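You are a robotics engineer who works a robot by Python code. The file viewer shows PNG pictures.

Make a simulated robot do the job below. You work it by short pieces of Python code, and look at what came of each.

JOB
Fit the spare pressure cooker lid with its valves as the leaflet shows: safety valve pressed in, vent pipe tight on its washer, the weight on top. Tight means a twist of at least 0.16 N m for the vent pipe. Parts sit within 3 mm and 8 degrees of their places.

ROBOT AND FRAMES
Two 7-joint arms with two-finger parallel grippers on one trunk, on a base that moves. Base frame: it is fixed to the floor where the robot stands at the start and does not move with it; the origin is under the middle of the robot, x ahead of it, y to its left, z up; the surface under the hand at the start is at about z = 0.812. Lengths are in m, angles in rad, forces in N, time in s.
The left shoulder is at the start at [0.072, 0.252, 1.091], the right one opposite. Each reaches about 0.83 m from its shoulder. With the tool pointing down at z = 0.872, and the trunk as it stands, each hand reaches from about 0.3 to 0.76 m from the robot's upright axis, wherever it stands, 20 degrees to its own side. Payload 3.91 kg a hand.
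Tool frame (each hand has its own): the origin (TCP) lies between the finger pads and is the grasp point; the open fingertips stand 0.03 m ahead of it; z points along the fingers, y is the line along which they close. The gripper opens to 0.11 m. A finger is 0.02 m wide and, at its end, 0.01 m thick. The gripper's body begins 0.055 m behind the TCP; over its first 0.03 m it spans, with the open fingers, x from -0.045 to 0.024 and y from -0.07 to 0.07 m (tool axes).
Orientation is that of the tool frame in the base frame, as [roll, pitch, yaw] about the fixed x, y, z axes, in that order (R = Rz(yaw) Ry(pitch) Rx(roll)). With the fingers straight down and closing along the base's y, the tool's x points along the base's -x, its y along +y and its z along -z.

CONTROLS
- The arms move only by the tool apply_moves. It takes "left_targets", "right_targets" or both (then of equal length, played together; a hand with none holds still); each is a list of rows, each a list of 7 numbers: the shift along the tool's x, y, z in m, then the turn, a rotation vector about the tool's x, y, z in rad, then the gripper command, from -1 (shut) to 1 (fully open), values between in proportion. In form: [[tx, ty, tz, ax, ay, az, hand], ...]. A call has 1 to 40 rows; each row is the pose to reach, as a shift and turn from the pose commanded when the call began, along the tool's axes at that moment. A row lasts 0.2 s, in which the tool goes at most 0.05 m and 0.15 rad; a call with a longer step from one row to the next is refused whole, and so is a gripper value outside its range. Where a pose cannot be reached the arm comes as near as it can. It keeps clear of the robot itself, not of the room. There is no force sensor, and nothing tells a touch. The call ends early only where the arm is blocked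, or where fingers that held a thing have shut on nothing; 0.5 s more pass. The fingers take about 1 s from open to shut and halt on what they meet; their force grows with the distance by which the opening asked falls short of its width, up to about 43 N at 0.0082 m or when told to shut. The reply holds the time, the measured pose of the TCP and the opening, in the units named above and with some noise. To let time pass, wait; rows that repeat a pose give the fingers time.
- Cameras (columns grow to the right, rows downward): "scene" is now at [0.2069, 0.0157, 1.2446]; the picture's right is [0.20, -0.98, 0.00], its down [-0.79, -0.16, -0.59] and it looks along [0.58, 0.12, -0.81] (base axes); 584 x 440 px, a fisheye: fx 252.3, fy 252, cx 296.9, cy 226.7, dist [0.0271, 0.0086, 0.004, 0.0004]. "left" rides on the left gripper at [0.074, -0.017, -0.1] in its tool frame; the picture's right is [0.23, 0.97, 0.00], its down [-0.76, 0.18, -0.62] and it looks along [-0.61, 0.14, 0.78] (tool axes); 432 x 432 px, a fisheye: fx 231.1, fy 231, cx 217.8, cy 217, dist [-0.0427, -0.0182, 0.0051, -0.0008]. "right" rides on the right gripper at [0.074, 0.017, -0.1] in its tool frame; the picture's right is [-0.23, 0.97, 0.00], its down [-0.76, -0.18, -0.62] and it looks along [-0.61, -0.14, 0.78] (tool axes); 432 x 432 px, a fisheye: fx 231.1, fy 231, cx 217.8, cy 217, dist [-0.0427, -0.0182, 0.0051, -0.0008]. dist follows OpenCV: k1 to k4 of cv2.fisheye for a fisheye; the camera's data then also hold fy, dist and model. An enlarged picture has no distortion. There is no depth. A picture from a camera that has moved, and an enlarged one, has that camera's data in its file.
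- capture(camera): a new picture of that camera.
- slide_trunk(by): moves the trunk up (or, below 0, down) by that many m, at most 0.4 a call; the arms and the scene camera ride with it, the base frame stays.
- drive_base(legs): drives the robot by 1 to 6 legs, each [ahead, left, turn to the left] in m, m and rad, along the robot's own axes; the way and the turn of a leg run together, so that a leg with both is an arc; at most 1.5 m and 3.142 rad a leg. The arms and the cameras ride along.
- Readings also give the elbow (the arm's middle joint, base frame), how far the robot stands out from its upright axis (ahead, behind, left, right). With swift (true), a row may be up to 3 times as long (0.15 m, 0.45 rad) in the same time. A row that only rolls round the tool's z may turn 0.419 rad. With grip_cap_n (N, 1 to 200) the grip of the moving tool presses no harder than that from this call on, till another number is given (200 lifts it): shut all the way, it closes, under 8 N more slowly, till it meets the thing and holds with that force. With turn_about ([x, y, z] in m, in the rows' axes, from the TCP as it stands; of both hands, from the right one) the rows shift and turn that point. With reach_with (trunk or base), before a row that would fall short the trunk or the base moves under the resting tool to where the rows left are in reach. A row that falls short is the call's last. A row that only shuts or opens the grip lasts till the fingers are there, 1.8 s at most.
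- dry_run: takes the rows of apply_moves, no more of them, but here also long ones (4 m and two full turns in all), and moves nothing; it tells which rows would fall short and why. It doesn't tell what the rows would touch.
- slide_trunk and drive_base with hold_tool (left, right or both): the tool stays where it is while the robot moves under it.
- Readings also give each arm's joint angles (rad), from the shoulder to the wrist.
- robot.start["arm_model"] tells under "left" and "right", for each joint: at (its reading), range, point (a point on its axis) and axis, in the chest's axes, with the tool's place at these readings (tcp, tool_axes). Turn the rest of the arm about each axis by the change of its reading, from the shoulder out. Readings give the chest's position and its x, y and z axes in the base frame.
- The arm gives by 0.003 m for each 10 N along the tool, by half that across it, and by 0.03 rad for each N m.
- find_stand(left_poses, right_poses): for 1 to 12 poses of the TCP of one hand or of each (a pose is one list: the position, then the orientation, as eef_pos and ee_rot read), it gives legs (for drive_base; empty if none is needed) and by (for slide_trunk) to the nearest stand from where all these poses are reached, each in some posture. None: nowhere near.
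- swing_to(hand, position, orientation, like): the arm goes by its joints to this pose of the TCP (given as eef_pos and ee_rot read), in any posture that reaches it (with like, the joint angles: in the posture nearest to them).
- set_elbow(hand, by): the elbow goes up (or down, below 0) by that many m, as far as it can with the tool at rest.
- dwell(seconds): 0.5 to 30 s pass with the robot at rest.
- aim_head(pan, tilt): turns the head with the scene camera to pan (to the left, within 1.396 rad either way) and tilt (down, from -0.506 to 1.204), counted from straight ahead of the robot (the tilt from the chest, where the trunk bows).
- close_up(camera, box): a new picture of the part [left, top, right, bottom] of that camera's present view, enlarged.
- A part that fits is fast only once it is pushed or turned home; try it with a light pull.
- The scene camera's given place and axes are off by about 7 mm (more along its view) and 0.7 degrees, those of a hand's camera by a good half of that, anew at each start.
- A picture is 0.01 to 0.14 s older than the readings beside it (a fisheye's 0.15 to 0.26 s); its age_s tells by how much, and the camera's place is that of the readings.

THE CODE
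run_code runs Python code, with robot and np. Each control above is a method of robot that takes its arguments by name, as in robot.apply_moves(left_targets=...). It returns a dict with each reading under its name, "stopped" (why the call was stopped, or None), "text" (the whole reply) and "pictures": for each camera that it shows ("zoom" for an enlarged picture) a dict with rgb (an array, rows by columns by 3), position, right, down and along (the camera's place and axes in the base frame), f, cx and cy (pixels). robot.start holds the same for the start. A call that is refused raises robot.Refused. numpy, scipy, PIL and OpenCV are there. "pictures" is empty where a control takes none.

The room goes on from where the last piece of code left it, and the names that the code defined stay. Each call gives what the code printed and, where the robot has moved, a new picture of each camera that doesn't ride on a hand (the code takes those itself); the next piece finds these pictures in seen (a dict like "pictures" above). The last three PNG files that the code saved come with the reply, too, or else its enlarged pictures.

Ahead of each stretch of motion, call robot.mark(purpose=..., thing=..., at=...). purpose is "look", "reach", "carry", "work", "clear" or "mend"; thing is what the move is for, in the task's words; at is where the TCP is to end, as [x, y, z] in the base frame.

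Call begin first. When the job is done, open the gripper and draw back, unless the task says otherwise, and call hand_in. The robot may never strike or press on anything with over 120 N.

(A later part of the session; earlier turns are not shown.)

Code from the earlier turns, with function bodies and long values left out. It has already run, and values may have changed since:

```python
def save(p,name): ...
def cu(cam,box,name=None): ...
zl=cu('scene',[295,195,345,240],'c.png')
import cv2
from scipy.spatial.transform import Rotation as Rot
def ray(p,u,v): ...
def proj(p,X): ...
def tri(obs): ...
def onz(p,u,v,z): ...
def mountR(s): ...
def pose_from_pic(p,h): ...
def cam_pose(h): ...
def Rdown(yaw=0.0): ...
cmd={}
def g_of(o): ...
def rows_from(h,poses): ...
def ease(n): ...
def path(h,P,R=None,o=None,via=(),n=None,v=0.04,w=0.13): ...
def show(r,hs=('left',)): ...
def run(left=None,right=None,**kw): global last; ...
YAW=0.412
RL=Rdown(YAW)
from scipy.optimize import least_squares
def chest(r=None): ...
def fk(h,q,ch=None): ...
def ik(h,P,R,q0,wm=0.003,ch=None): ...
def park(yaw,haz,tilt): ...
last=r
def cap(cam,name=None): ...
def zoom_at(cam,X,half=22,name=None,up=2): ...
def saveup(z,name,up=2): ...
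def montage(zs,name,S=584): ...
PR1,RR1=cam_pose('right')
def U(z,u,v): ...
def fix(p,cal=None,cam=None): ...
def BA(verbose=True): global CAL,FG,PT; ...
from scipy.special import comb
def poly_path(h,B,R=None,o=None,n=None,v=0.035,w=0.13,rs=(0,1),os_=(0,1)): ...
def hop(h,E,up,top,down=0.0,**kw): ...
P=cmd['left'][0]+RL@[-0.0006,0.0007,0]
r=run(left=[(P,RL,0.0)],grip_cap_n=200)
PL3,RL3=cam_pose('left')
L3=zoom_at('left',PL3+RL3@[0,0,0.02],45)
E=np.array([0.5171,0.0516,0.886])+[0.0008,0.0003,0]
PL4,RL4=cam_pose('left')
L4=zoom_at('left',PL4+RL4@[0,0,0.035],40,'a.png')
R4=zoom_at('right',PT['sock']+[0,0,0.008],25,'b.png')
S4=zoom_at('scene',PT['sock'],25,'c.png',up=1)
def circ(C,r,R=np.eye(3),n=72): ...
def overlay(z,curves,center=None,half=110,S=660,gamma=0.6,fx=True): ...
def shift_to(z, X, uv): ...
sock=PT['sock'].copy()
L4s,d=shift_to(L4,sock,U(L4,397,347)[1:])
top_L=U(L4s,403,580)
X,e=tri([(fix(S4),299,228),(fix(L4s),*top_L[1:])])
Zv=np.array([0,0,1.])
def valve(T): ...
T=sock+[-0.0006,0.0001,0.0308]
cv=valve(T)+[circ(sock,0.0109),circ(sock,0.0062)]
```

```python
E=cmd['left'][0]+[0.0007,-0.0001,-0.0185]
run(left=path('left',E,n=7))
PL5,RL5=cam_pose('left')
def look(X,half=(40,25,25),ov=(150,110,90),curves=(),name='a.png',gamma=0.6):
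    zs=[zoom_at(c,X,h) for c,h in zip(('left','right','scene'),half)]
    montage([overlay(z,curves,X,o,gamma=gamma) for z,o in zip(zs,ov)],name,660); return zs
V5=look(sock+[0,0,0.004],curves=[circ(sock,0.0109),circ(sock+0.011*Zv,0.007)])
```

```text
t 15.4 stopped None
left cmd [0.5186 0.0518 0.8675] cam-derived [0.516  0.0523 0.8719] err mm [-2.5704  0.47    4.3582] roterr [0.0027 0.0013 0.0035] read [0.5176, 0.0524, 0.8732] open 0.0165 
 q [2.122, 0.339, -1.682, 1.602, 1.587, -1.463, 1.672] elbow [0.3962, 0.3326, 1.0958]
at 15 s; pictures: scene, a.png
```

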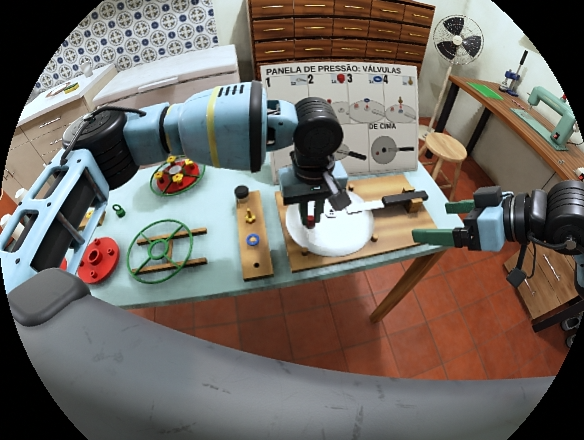

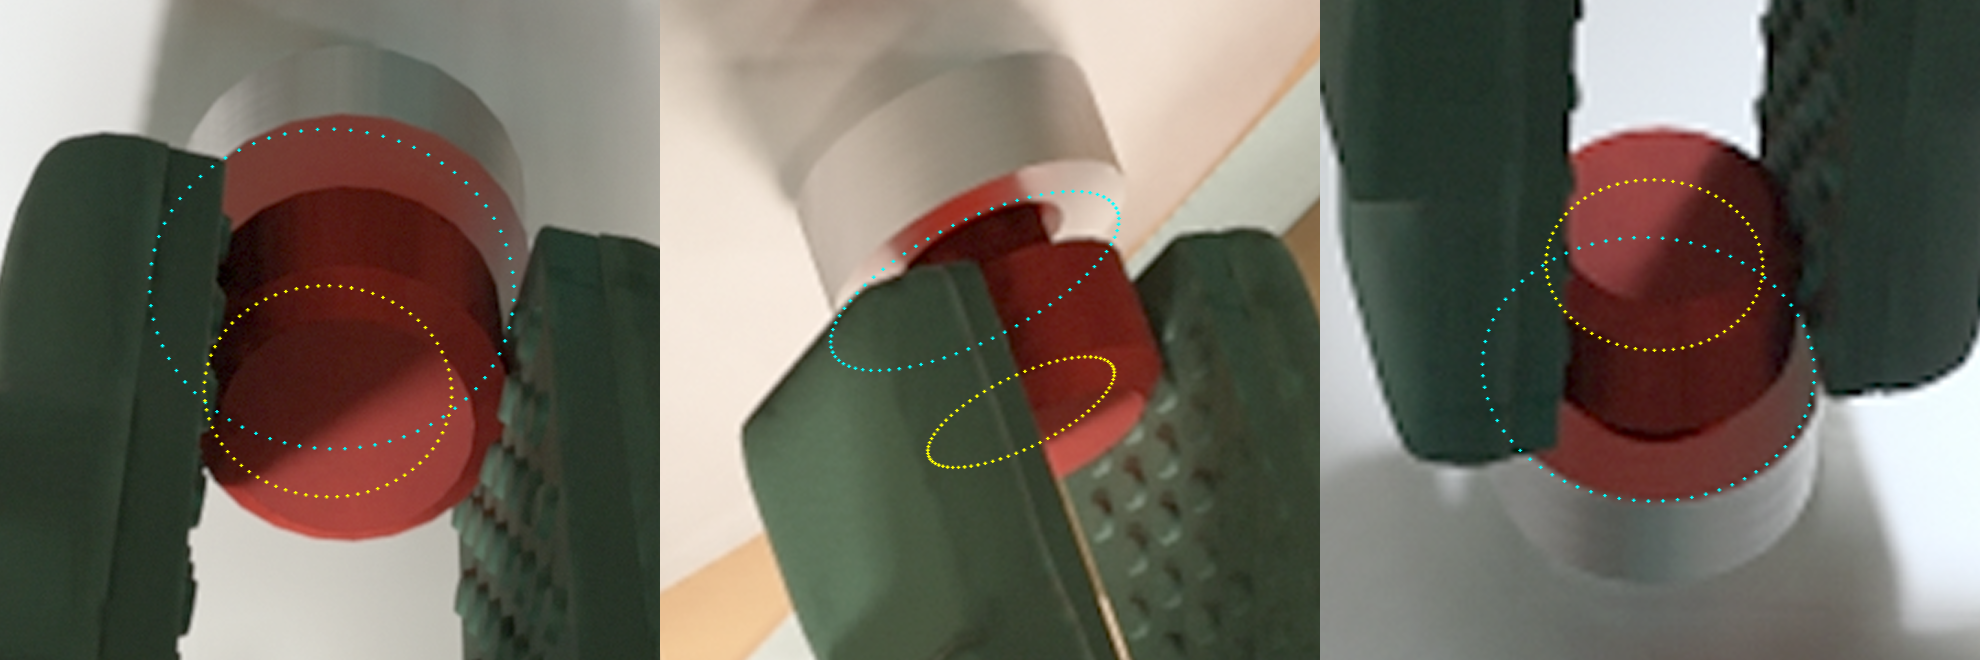

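```python
robot.mark(purpose='work',thing='safety valve',at=[0.5171,0.0516,0.867])
E=cmd['left'][0]+[-0.0003,0,-0.009]
run(left=path('left',E,n=5))
V6=look(sock+[0,0,0.004],curves=[circ(sock,0.0109),circ(sock+0.011*Zv,0.007)])
print(cam_pose('right')[0],PR1,last['right_eef_pos'])
```

```text
t 16.6 stopped None
left cmd [0.5183 0.0518 0.8585] cam-derived [0.5163 0.0514 0.8681] err mm [-2.0402 -0.3911  9.5529] roterr [-0.0015  0.001   0.0029] read [0.5172, 0.0516, 0.8674] open 0.0165 
 q [2.114, 0.333, -1.686, 1.595, 1.58, -1.461, 1.67] elbow [0.3965, 0.3346, 1.0921]
[ 0.4673 -0.1786  0.9658] [ 0.4704 -0.1791  0.9663] [0.4686, -0.1783, 0.9651]
at 17 s; pictures: scene, a.png
```

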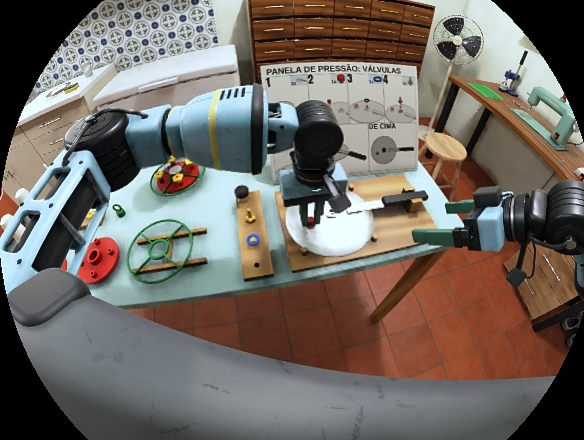

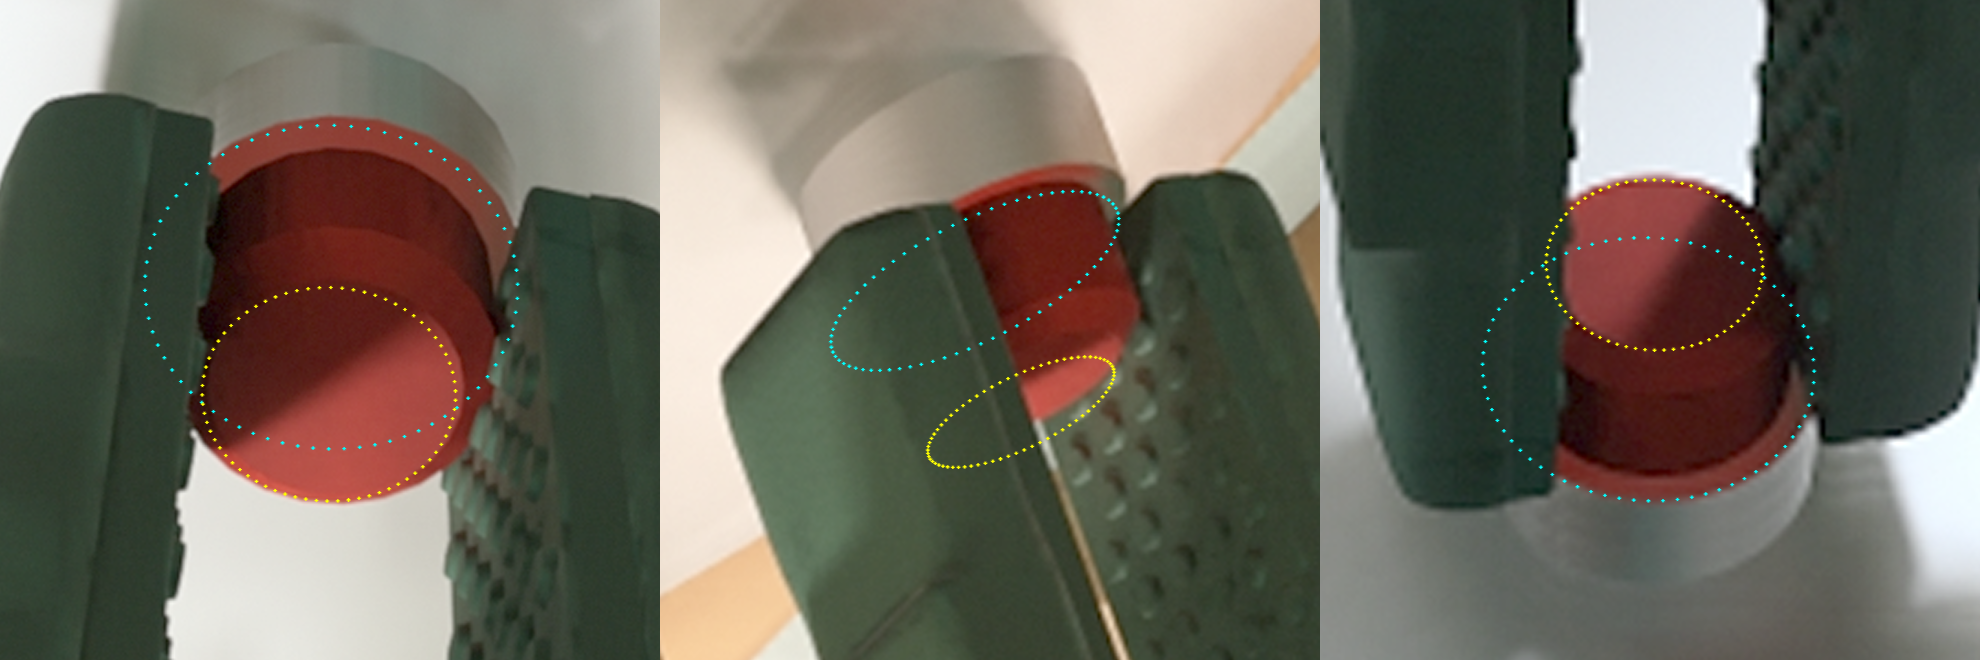

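```python
E=cmd['left'][0].copy(); E[2]=0.8675
run(left=path('left',E,n=3),grip_cap_n=4)
E2=E+[0,0,0.0025]
run(left=path('left',E2,n=2))
V7=look(sock+[0,0,0.004],curves=[])
```

```text
t 17.4 stopped None
left cmd [0.5183 0.0518 0.8675] cam-derived [0.5179 0.0511 0.8671] err mm [-0.4031 -0.689  -0.4235] roterr [-0.0009  0.0005  0.0022] read [0.5184, 0.0514, 0.8672] open 0.0172 
 q [2.114, 0.333, -1.684, 1.597, 1.578, -1.463, 1.672] elbow [0.3985, 0.3332, 1.0891]
t 18.2 stopped None
left cmd [0.5183 0.0518 0.87  ] cam-derived [0.5178 0.0519 0.8689] err mm [-0.538   0.079  -1.0593] roterr [-0.0015  0.0012  0.0032] read [0.5178, 0.0498, 0.869] open 0.0173 
 q [2.115, 0.332, -1.682, 1.597, 1.58, -1.466, 1.674] elbow [0.3952, 0.3339, 1.0927]
at 18 s; pictures: scene, a.png
```

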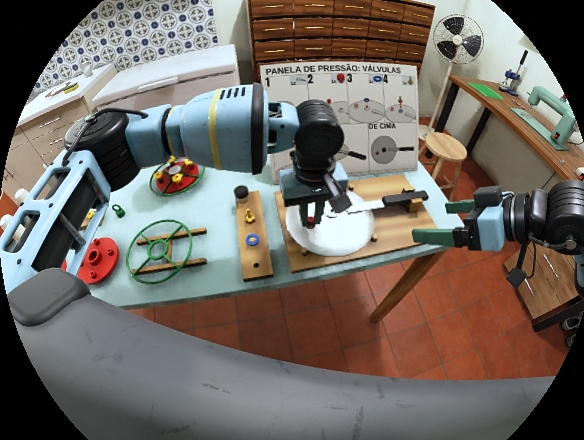

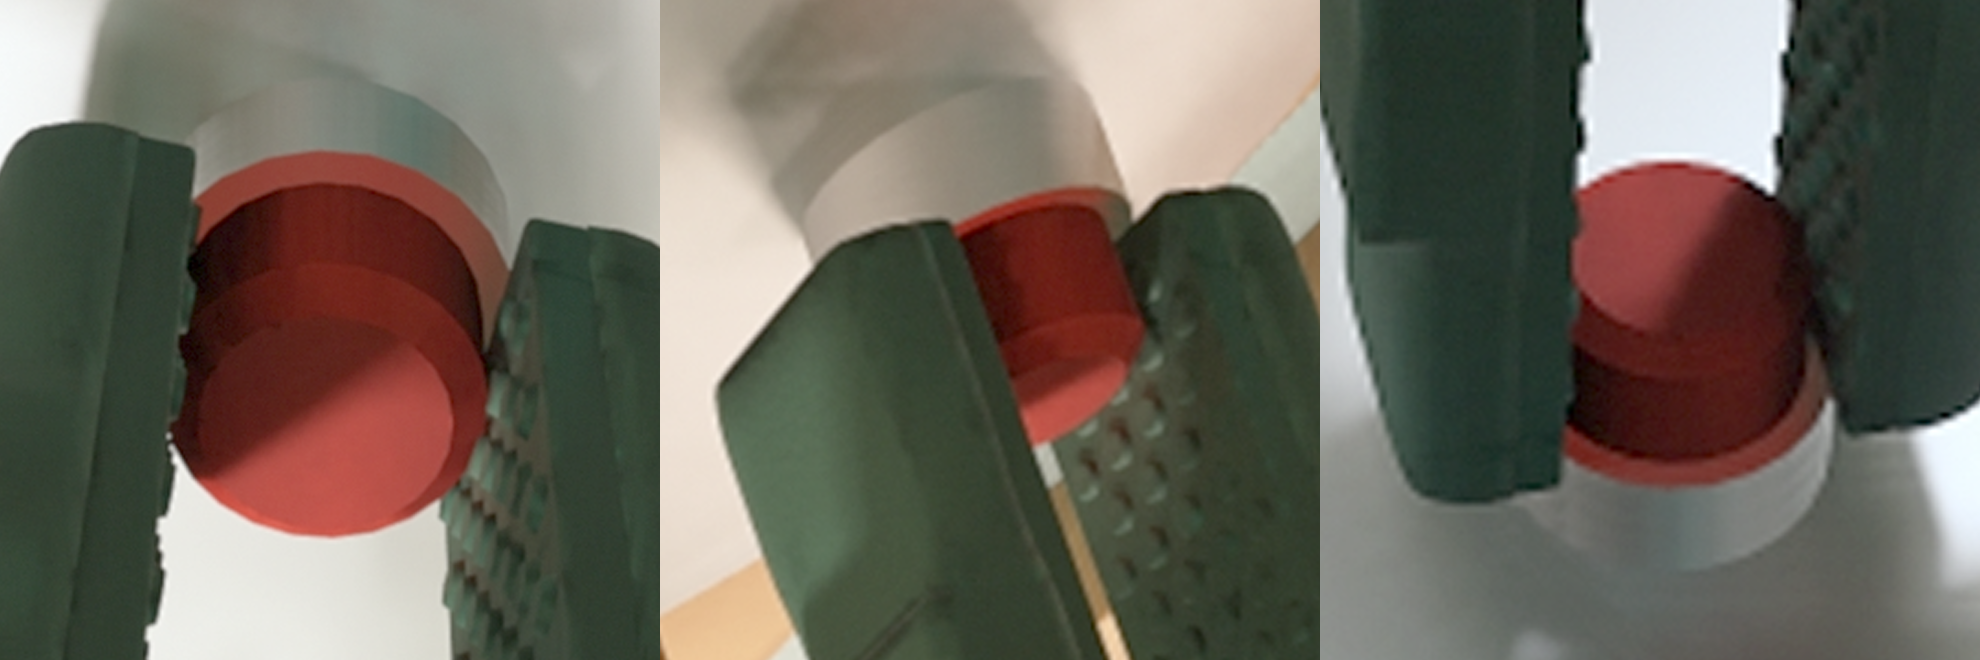

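```python
robot.mark(purpose='clear',thing='safety valve',at=[0.5183,0.0518,0.89])
run(left=[(E,RL,0.0),(E,RL,0.03)])
Pw=np.array([0.4594,0.1611,0.8523])
robot.mark(purpose='reach',thing='washer',at=Pw.tolist())
run(left=hop('left',Pw,0.018,0.905,0.022,o=0.042,v=0.028,os_=(0,0.6)),grip_cap_n=20)
W=PT['washer']
PL8,RL8=cam_pose('left')
V8=look(W,half=(50,25,25),ov=(200,130,130),curves=[circ(W,0.013),circ(PL8+RL8@[0,0,0.0235],0.013)])
montage([overlay(zoom_at('right',sock,25),[],sock,110),overlay(zoom_at('scene',sock,25),[circ(sock,0.0109),circ(PT['boss'],0.007)],(sock+PT['boss'])/2,200)],'b.png',660)
```

```text
t 18.9 stopped None
left cmd [0.5183 0.0518 0.8675] cam-derived [0.5174 0.0506 0.8687] err mm [-0.8879 -1.1564  1.1682] roterr [-0.002  -0.0018  0.0033] read [0.5179, 0.0517, 0.868] open 0.0303 
 q [2.112, 0.332, -1.682, 1.595, 1.576, -1.464, 1.672] elbow [0.3949, 0.3329, 1.0921]
t 21.2 stopped None
left cmd [0.4594 0.1611 0.8523] cam-derived [0.4578 0.1597 0.853 ] err mm [-1.599  -1.4325  0.6813] roterr [-0.0012 -0.0008  0.0043] read [0.4598, 0.1603, 0.853] open 0.0405 
 q [2.107, 0.7, -1.73, 1.986, 1.51, -1.429, 1.7] elbow [0.3454, 0.4441, 1.0891]
at 21 s; pictures: scene, a.png, b.png
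```

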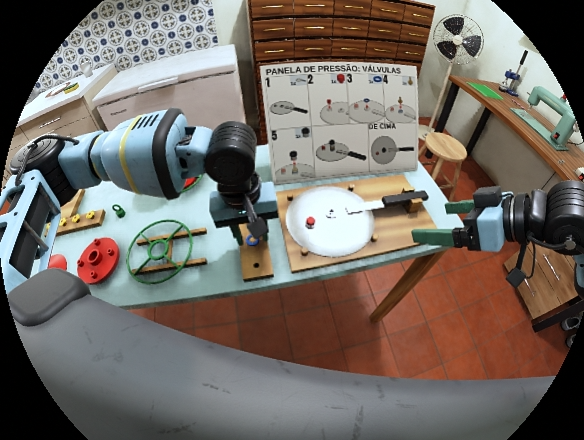

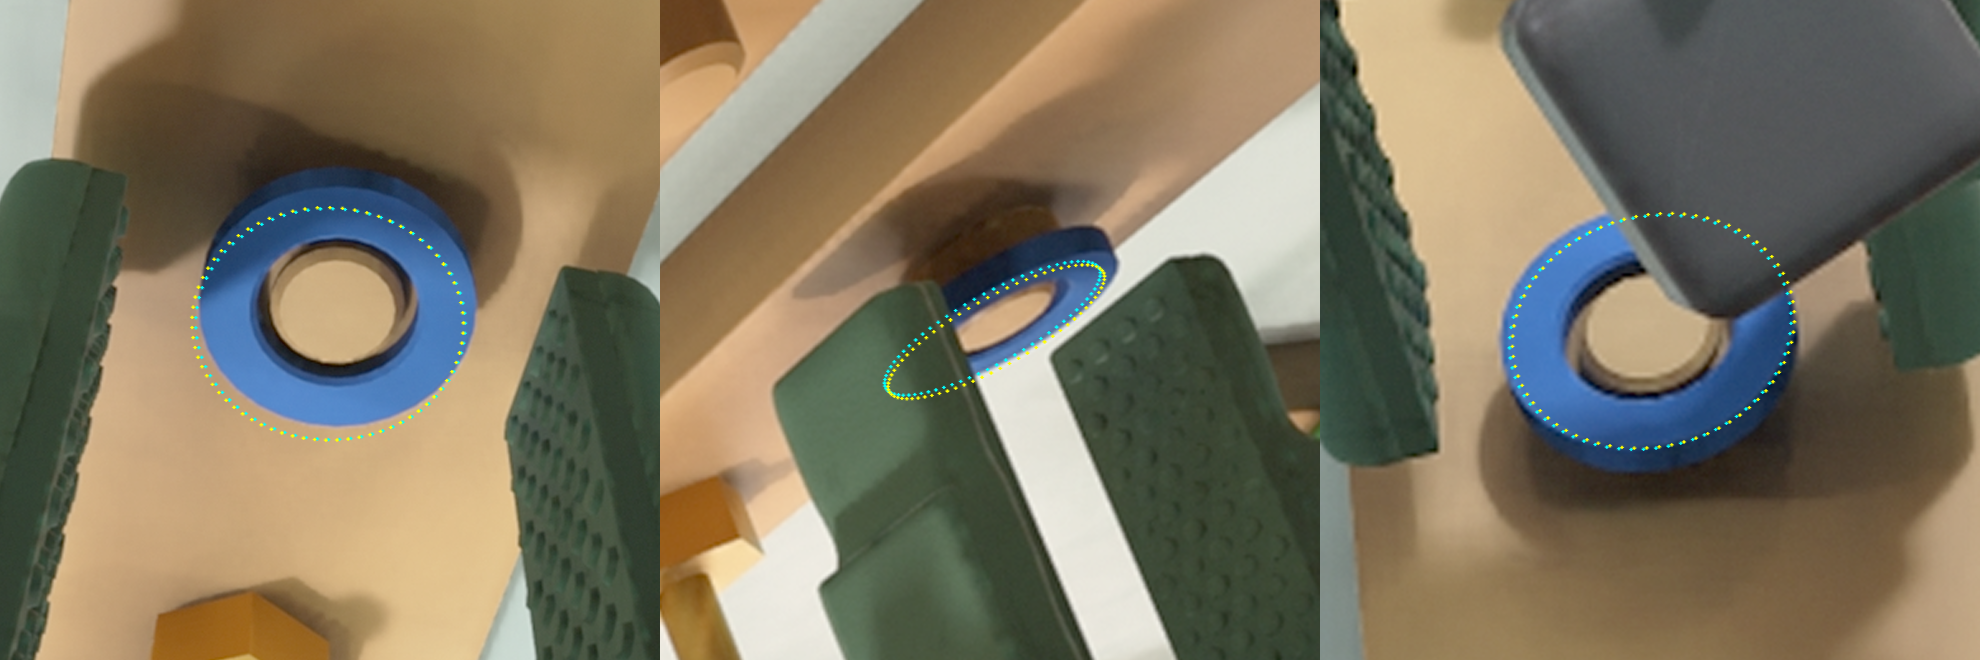

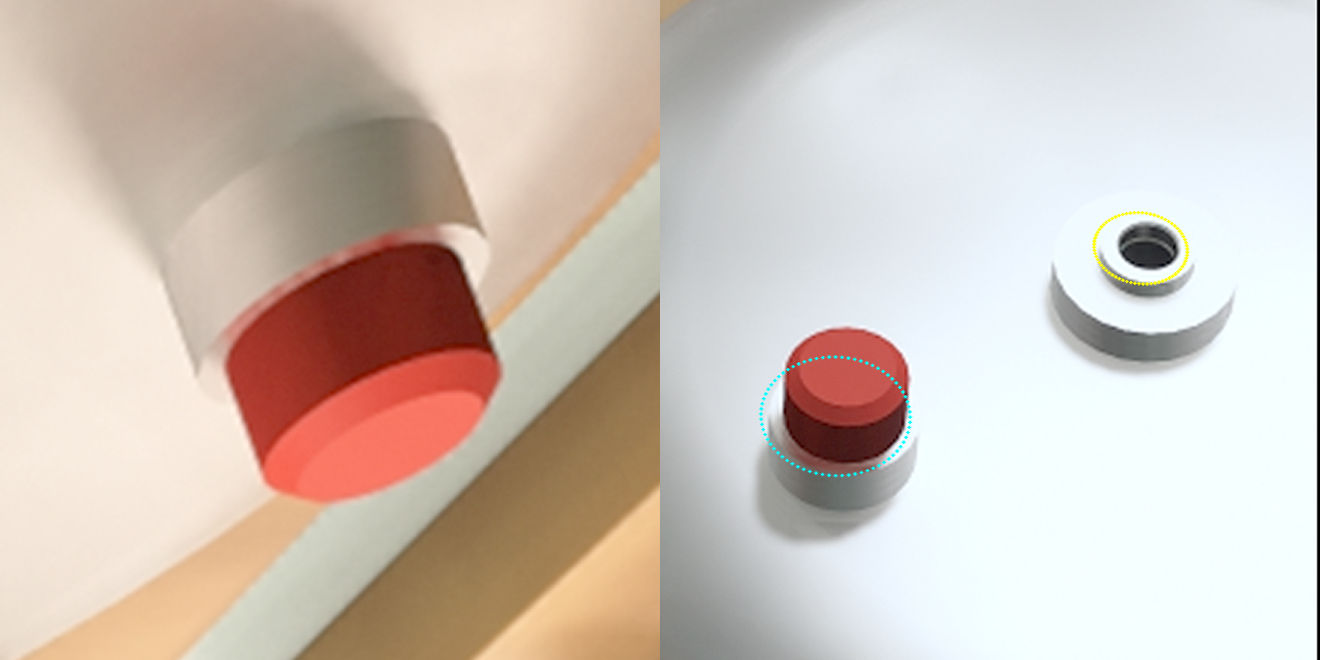

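```python
def tips(P,R,o): return np.array([P+R@[sx*FG[0],sy*(o/2+0.0008),FG[2]] for sy in(-1,1) for sx in (1,-1)])
PL8b,RL8b=cam_pose('left'); print(PL8b,PL8,cam_pose('right')[0])
V8b=look(W,half=(50,25,25),ov=(200,130,130),curves=[circ(W,0.013),tips(PL8b,RL8b,0.0405)])
print([z['age_s'] for z in V8],[z['age_s'] for z in V8b])
```

```text
[0.4578 0.1597 0.853 ] [0.4578 0.1597 0.853 ] [ 0.4683 -0.1779  0.9658]
[0.171, 0.191, 0.181] [0.171, 0.191, 0.181]
at 21 s; pictures: a.png
```

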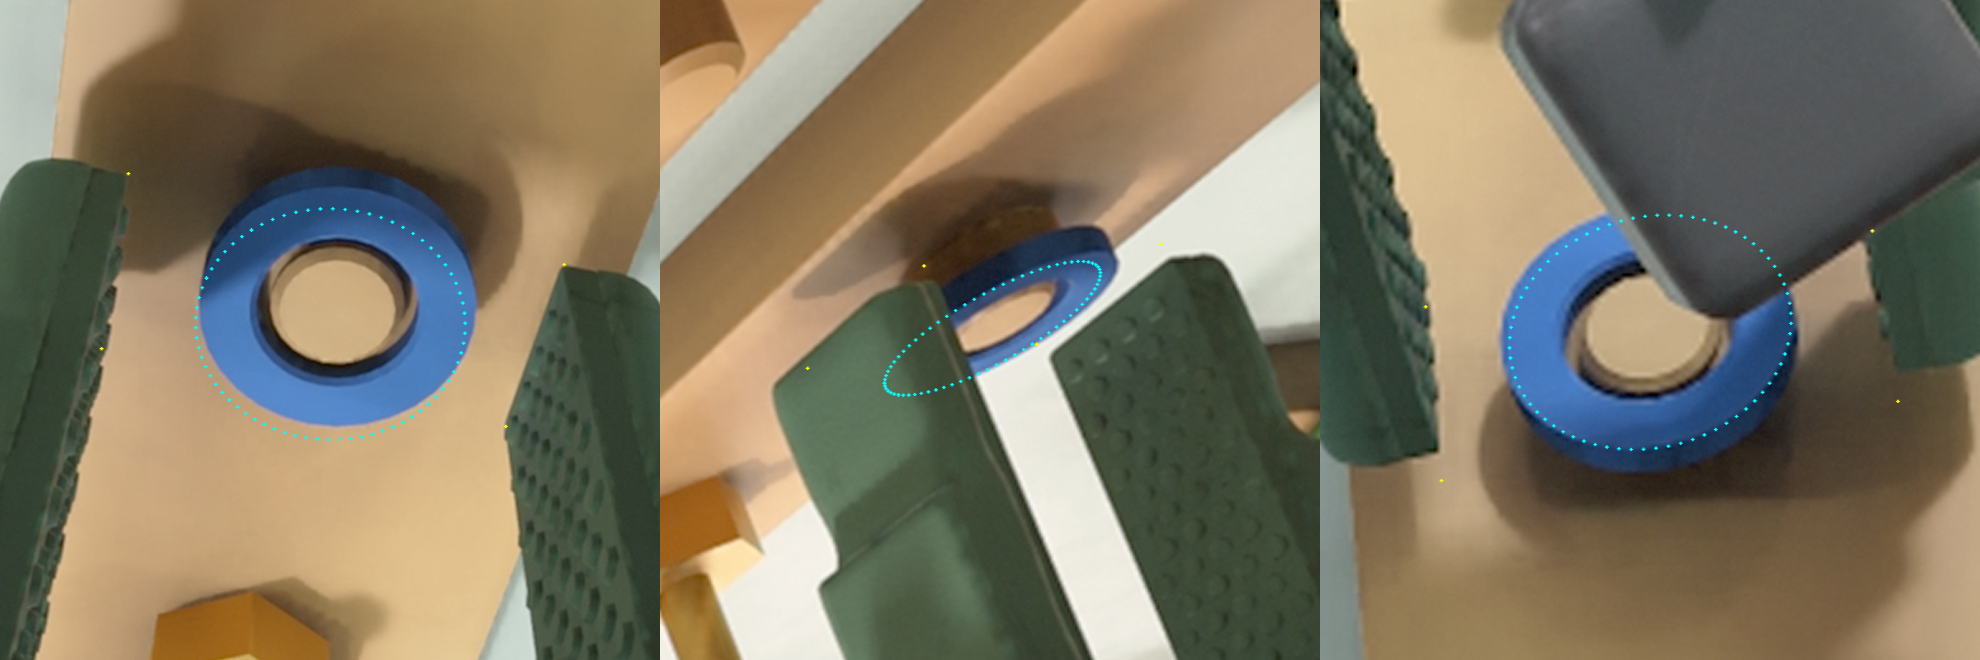

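```python
last=robot.dwell(seconds=0.5); show(last)
PL8b,RL8b=cam_pose('left')
V8b=look(W,half=(50,25,25),ov=(200,130,130),curves=[circ(W,0.013),tips(PL8b,RL8b,last['left_opening']),circ(PL8b+RL8b@[0,0,0.0235],0.0133)])
def ease(n):
    t=np.arange(1,n+1)/n
    a=0.5-0.5*np.cos(np.pi*t); b=10*t**3-15*t**4+6*t**5
    s=a*(1-t)+b*t
    return s
print(ease(10),np.diff(ease(10)).max()*10)
```

```text
t 21.7 stopped None
left cmd [0.4594 0.1611 0.8523] cam-derived [0.4578 0.1598 0.8532] err mm [-1.6009 -1.3174  0.887 ] roterr [-0.0011 -0.0009  0.004 ] read [0.4599, 0.1604, 0.8533] open 0.0405 
 q [2.107, 0.7, -1.73, 1.986, 1.51, -1.429, 1.7] elbow [0.3462, 0.4441, 1.0881]
[0.0229 0.088  0.1932 0.3343 0.5    0.6713 0.824  0.9346 0.9898 1.    ] 1.713393988749895
at 22 s; pictures: scene, a.png
```

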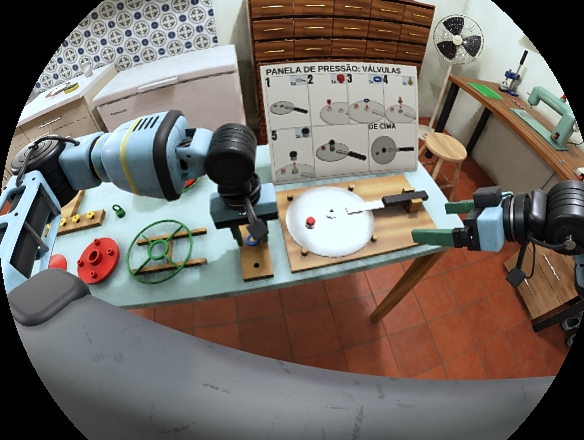

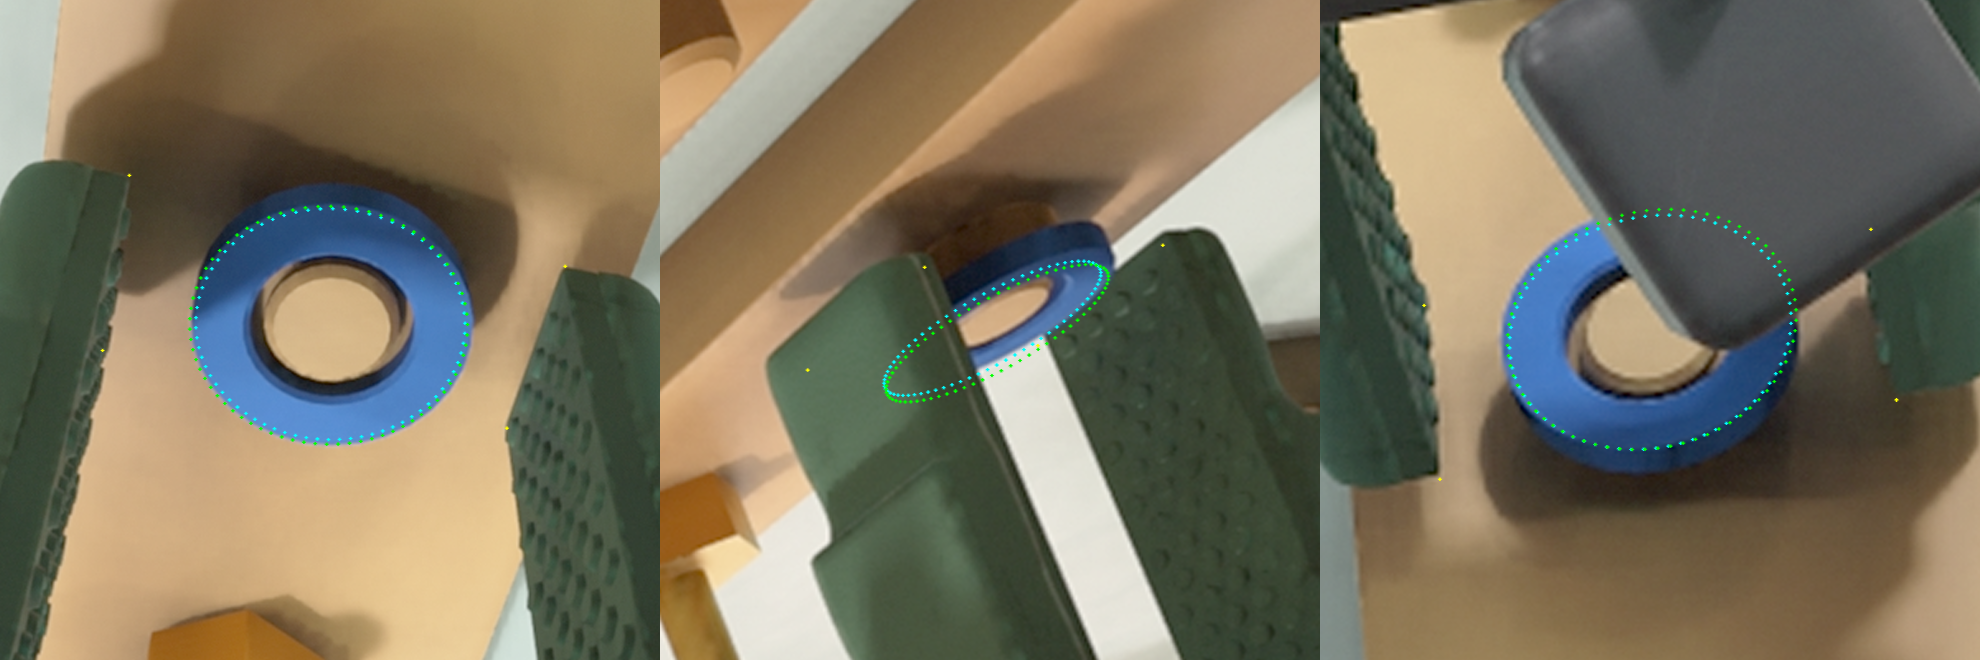

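```python
from scipy.special import betainc
def ease(n): return betainc(2,3.3,np.arange(1,n+1)/n)
def dark_center(z,X,rad_px,thr=None):
    c=proj(fix(z),X); g=z['rgb'].astype(float).mean(2); yy,xx=np.mgrid[:g.shape[0],:g.shape[1]]
    m=((xx-c[0])**2+(yy-c[1])**2<rad_px**2)&(g<(thr or 170))
    n,lab,st,ce=cv2.connectedComponentsWithStats(cv2.morphologyEx(m.astype(np.uint8),cv2.MORPH_CLOSE,np.ones((3,3))))
    k=1+np.argmax(st[1:,4]); hull=cv2.convexHull(np.argwhere(lab==k)[:,::-1].astype(np.float32)); M=cv2.moments(hull)
    return M['m10']/M['m00'],M['m01']/M['m00']
zb=zoom_at('scene',PT['boss'],25)
b0=onz(fix(zl),*dark_center(zl,PT['boss'],26),0.84); b1=onz(fix(zb),*dark_center(zb,PT['boss'],26),0.84); print(b0,b1,PT['boss'])
boss=PT['boss']+b1-b0
P=cmd['left'][0]+[0,0.0002,-0.0017]
r=run(left=[(P,RL,0.034),(P,RL,0.0)],grip_cap_n=20)
assert 0.022<r['left_opening']<0.029
PL9,RL9=cam_pose('left'); L9=zoom_at('left',PL9+RL9@[0,0,0.023],45)
robot.mark(purpose='carry',thing='washer',at=[boss[0],boss[1],0.8622])
E=np.array([boss[0]+0.0014,boss[1]+0.0005,0.874])
run(left=hop('left',E,0.015,0.915,0.012,n=15))
PL10,RL10=cam_pose('left'); Wh=PL10+RL10@[0,0,0.0228]
V10=look(boss+[0,0,0.005],half=(45,25,25),ov=(170,110,100),curves=[circ(Wh,0.0133),circ(boss-0.004*Zv,0.0133),circ(boss,0.007)])
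print(Wh-boss)
```

```text
[0.5562 0.012  0.84  ] [0.5567 0.0107 0.84  ] [0.5563 0.0119 0.84  ]
t 23.1 stopped None
left cmd [0.4594 0.1613 0.8506] cam-derived [0.4577 0.1606 0.8503] err mm [-1.7064 -0.716  -0.3314] roterr [-0.0025 -0.0003  0.004 ] read [0.4593, 0.1614, 0.8519] open 0.0261 
 q [2.103, 0.7, -1.73, 1.984, 1.508, -1.429, 1.698] elbow [0.3457, 0.4441, 1.0851]
t 26.3 stopped None
left cmd [0.5582 0.0111 0.874 ] cam-derived [0.5572 0.0108 0.8746] err mm [-1.0235 -0.2788  0.5898] roterr [-0.0019 -0.0008  0.0042] read [0.5597, 0.0109, 0.8739] open 0.0261 
 q [2.117, 0.164, -1.679, 1.316, 1.609, -1.475, 1.557] elbow [0.4009, 0.2768, 1.0921]
[0.0004 0.0003 0.0118]
at 26 s; pictures: scene, a.png
```

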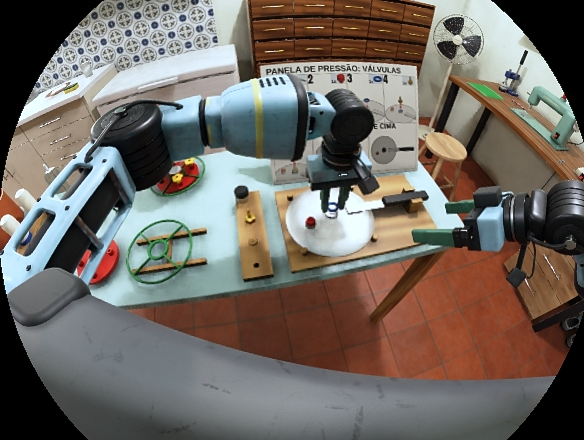

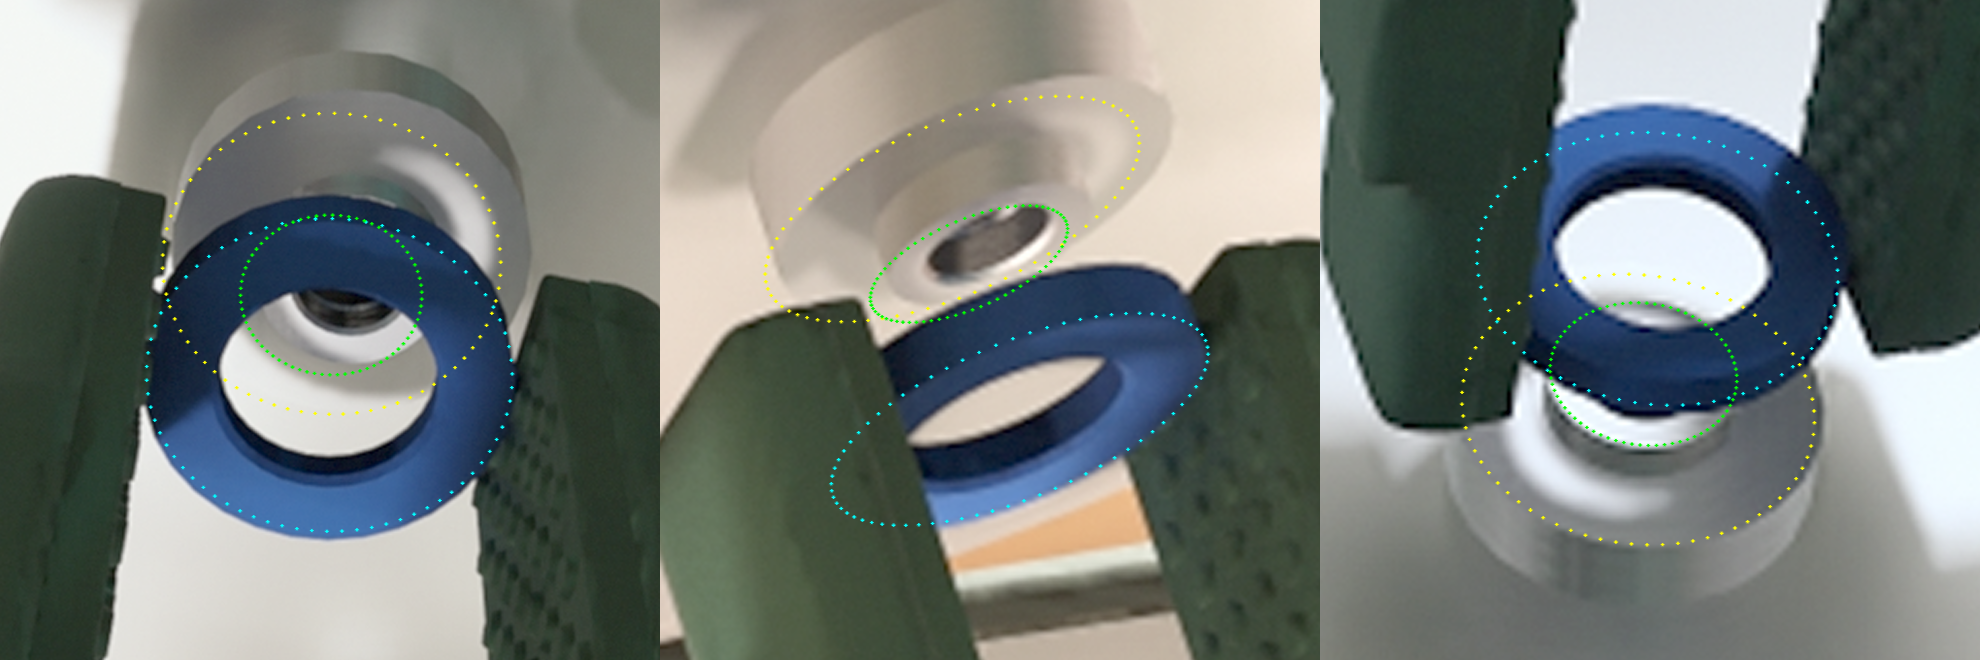

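```python
def rel(zs,ov,Xref,Xpart,dref,dpart):
    # dref/dpart: real minus drawn, in overlay pixels, for each view
    def f(d):
        return np.concatenate([(proj(fix(z),Xpart+d)-proj(fix(z),Xpart))-(np.array(b)-np.array(a))/(330/o) for z,o,a,b in zip(zs,ov,dref,dpart) if a is not None])
    s=least_squares(f,np.zeros(3),x_scale=1e-3); print('res px',s.fun.round(1)); return Xpart+s.x-Xref
d=rel(V10,(170,110,100),boss,Wh,[(20,-16),(21,-21),(-3,2)],[(-1,6),(4,6),(7,-27)]); print(d)
```

```text
res px [ 0.5  0.1 -0.6  0.4  0.3  0.5]
[ 0.0022 -0.0002  0.0129]
at 26 s; pictures: none, as the robot has not moved
```

```python
E=cmd['left'][0]+[-0.0022,0.0002,-0.0075]
run(left=path('left',E,n=5))
PL11,RL11=cam_pose('left'); Wh=boss+0.0054*Zv
V11=look(boss+[0,0,0.002],half=(45,25,25),ov=(170,110,100),curves=[circ(Wh,0.0134),circ(boss-0.004*Zv,0.0137),circ(boss,0.0045)])
```

```text
t 27.4 stopped None
left cmd [0.556  0.0113 0.8665] cam-derived [0.5555 0.0113 0.8677] err mm [-0.5266 -0.0113  1.2121] roterr [-0.0019  0.0003  0.0041] read [0.5571, 0.011, 0.8671] open 0.0261 
 q [2.105, 0.168, -1.684, 1.325, 1.6, -1.464, 1.564] elbow [0.405, 0.2779, 1.0868]
at 27 s; pictures: scene, a.png
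```

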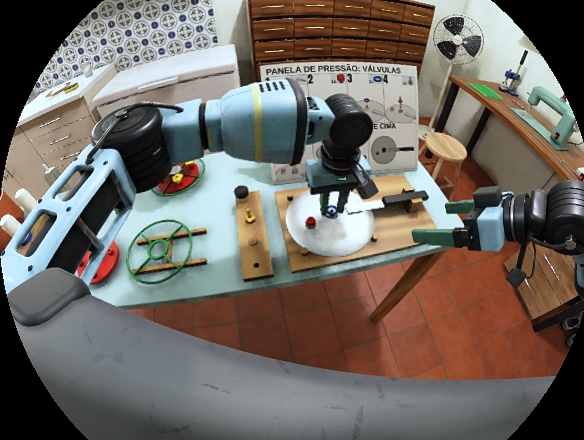

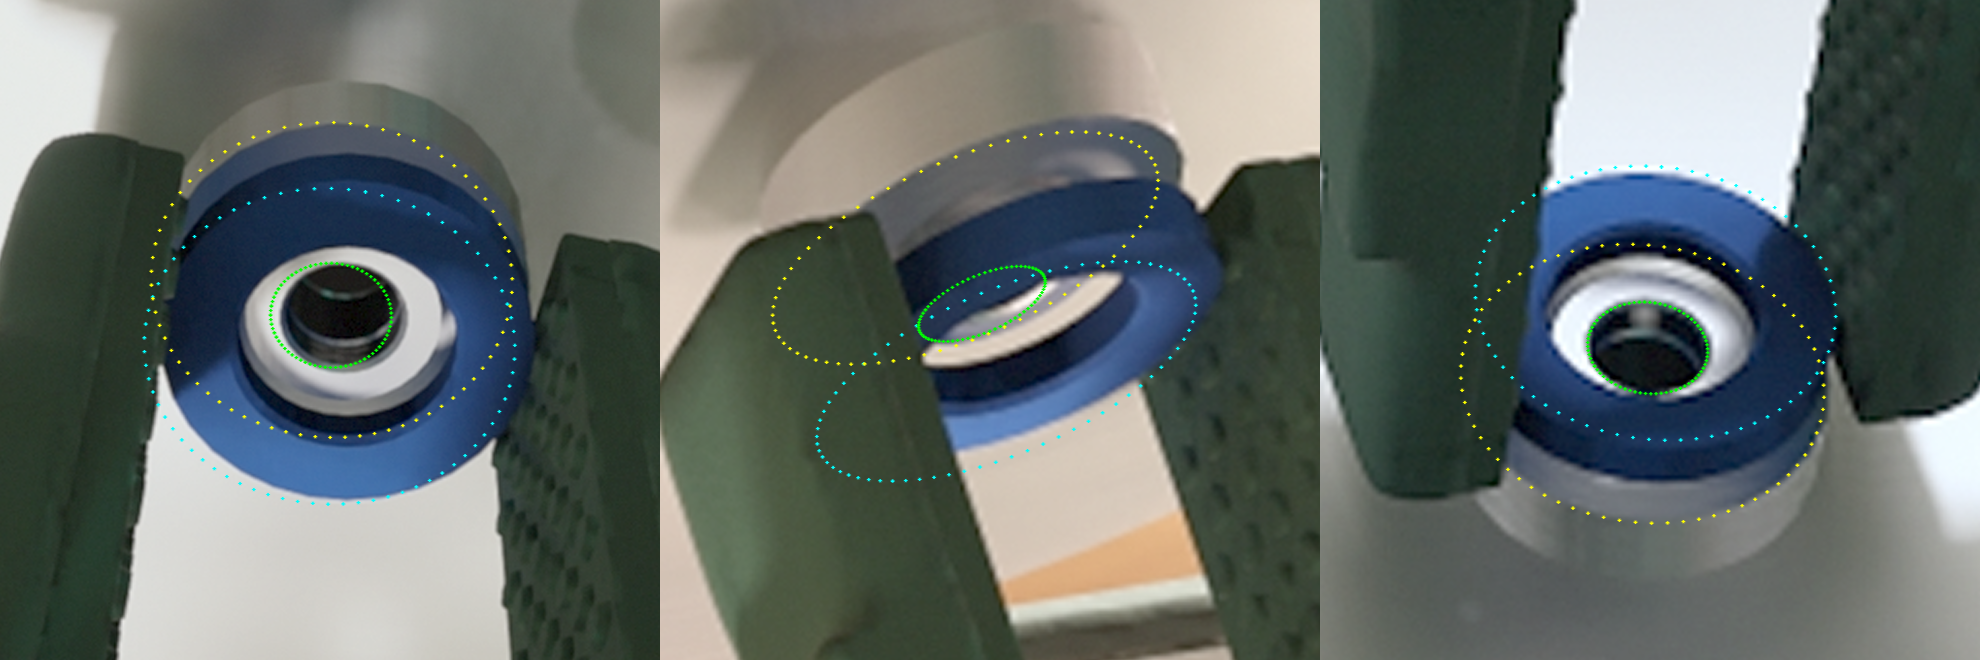

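```python
d=rel(V11,(170,110,100),boss,Wh,[(12,0),(22,-13),(0,0)],[(17,-6),(26,-30),(0,6)]); print(d)
E=cmd['left'][0]+[-d[0],-d[1],-0.0038]; Eboss=E.copy(); print('Eboss',Eboss)
run(left=path('left',E,n=3))
V12=look(boss,half=(45,25,25),ov=(170,110,100),name='b.png')
robot.mark(purpose='clear',thing='washer',at=[E[0],E[1],0.89])
run(left=[(E,RL,0.036)])
tip=PT['tip']; Pp=np.array([tip[0]+0.0008,tip[1]+0.0008,0.8478])
robot.mark(purpose='reach',thing='vent pipe',at=Pp.tolist())
run(left=hop('left',Pp,0.02,0.925,0.04,o=0.04,n=15),grip_cap_n=30)
PL13,RL13=cam_pose('left')
def hexa(C,yaw,r=0.0121): 
    a=yaw+np.arange(7)*np.pi/3; V=np.array(C)+r*np.c_[np.cos(a),np.sin(a),0*a]
    return np.vstack([V[i]+(V[i+1]-V[i])*t for i in range(6) for t in np.linspace(0,1,10,endpoint=False)])
Hx=np.array([tip[0],tip[1],0.8284]); Hh=PL13+RL13@[0,0,PL13[2]-0.8284]
V13=look(Hx+0.005*Zv,half=(50,25,25),ov=(200,130,130),curves=[hexa(Hh,YAW),circ(Hh+0.0243*Zv,0.0025),tips(PL13,RL13,last['left_opening'])])
montage([overlay(zoom_at('right',boss,25),[],boss,110),overlay(zoom_at('scene',boss,25),[circ(boss,0.0045)],boss,100)],'c.png',660)
```

```text
res px [-0.1 -0.7 -0.7  1.6 -1.2  1. ]
[-0.0003  0.0002  0.0046]
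Eboss [0.5563 0.0111 0.8627]
t 28.1 stopped None
left cmd [0.5563 0.0111 0.8627] cam-derived [0.5548 0.011  0.8658] err mm [-1.4636 -0.133   3.1128] roterr [-0.0006 -0.      0.0042] read [0.5564, 0.0109, 0.8654] open 0.0261 
 q [2.101, 0.168, -1.684, 1.325, 1.597, -1.461, 1.564] elbow [0.4059, 0.2763, 1.0881]
t 28.7 stopped None
left cmd [0.5563 0.0111 0.8627] cam-derived [0.5554 0.0115 0.8628] err mm [-0.9294  0.3781  0.1387] roterr [-0.0007 -0.0004  0.0043] read [0.5565, 0.0105, 0.8624] open 0.0361 
 q [2.098, 0.168, -1.686, 1.325, 1.593, -1.459, 1.566] elbow [0.4069, 0.2755, 1.0859]
t 32.1 stopped None
left cmd [0.5149 0.1856 0.8478] cam-derived [0.5156 0.1848 0.8484] err mm [ 0.6602 -0.8656  0.5887] roterr [0.0019 0.0051 0.0037] read [0.5157, 0.1856, 0.8487] open 0.039 
 q [2.086, 0.689, -1.705, 1.772, 1.532, -1.429, 1.494] elbow [0.3502, 0.4403, 1.0833]
at 32 s; pictures: scene, b.png, a.png, c.png
```

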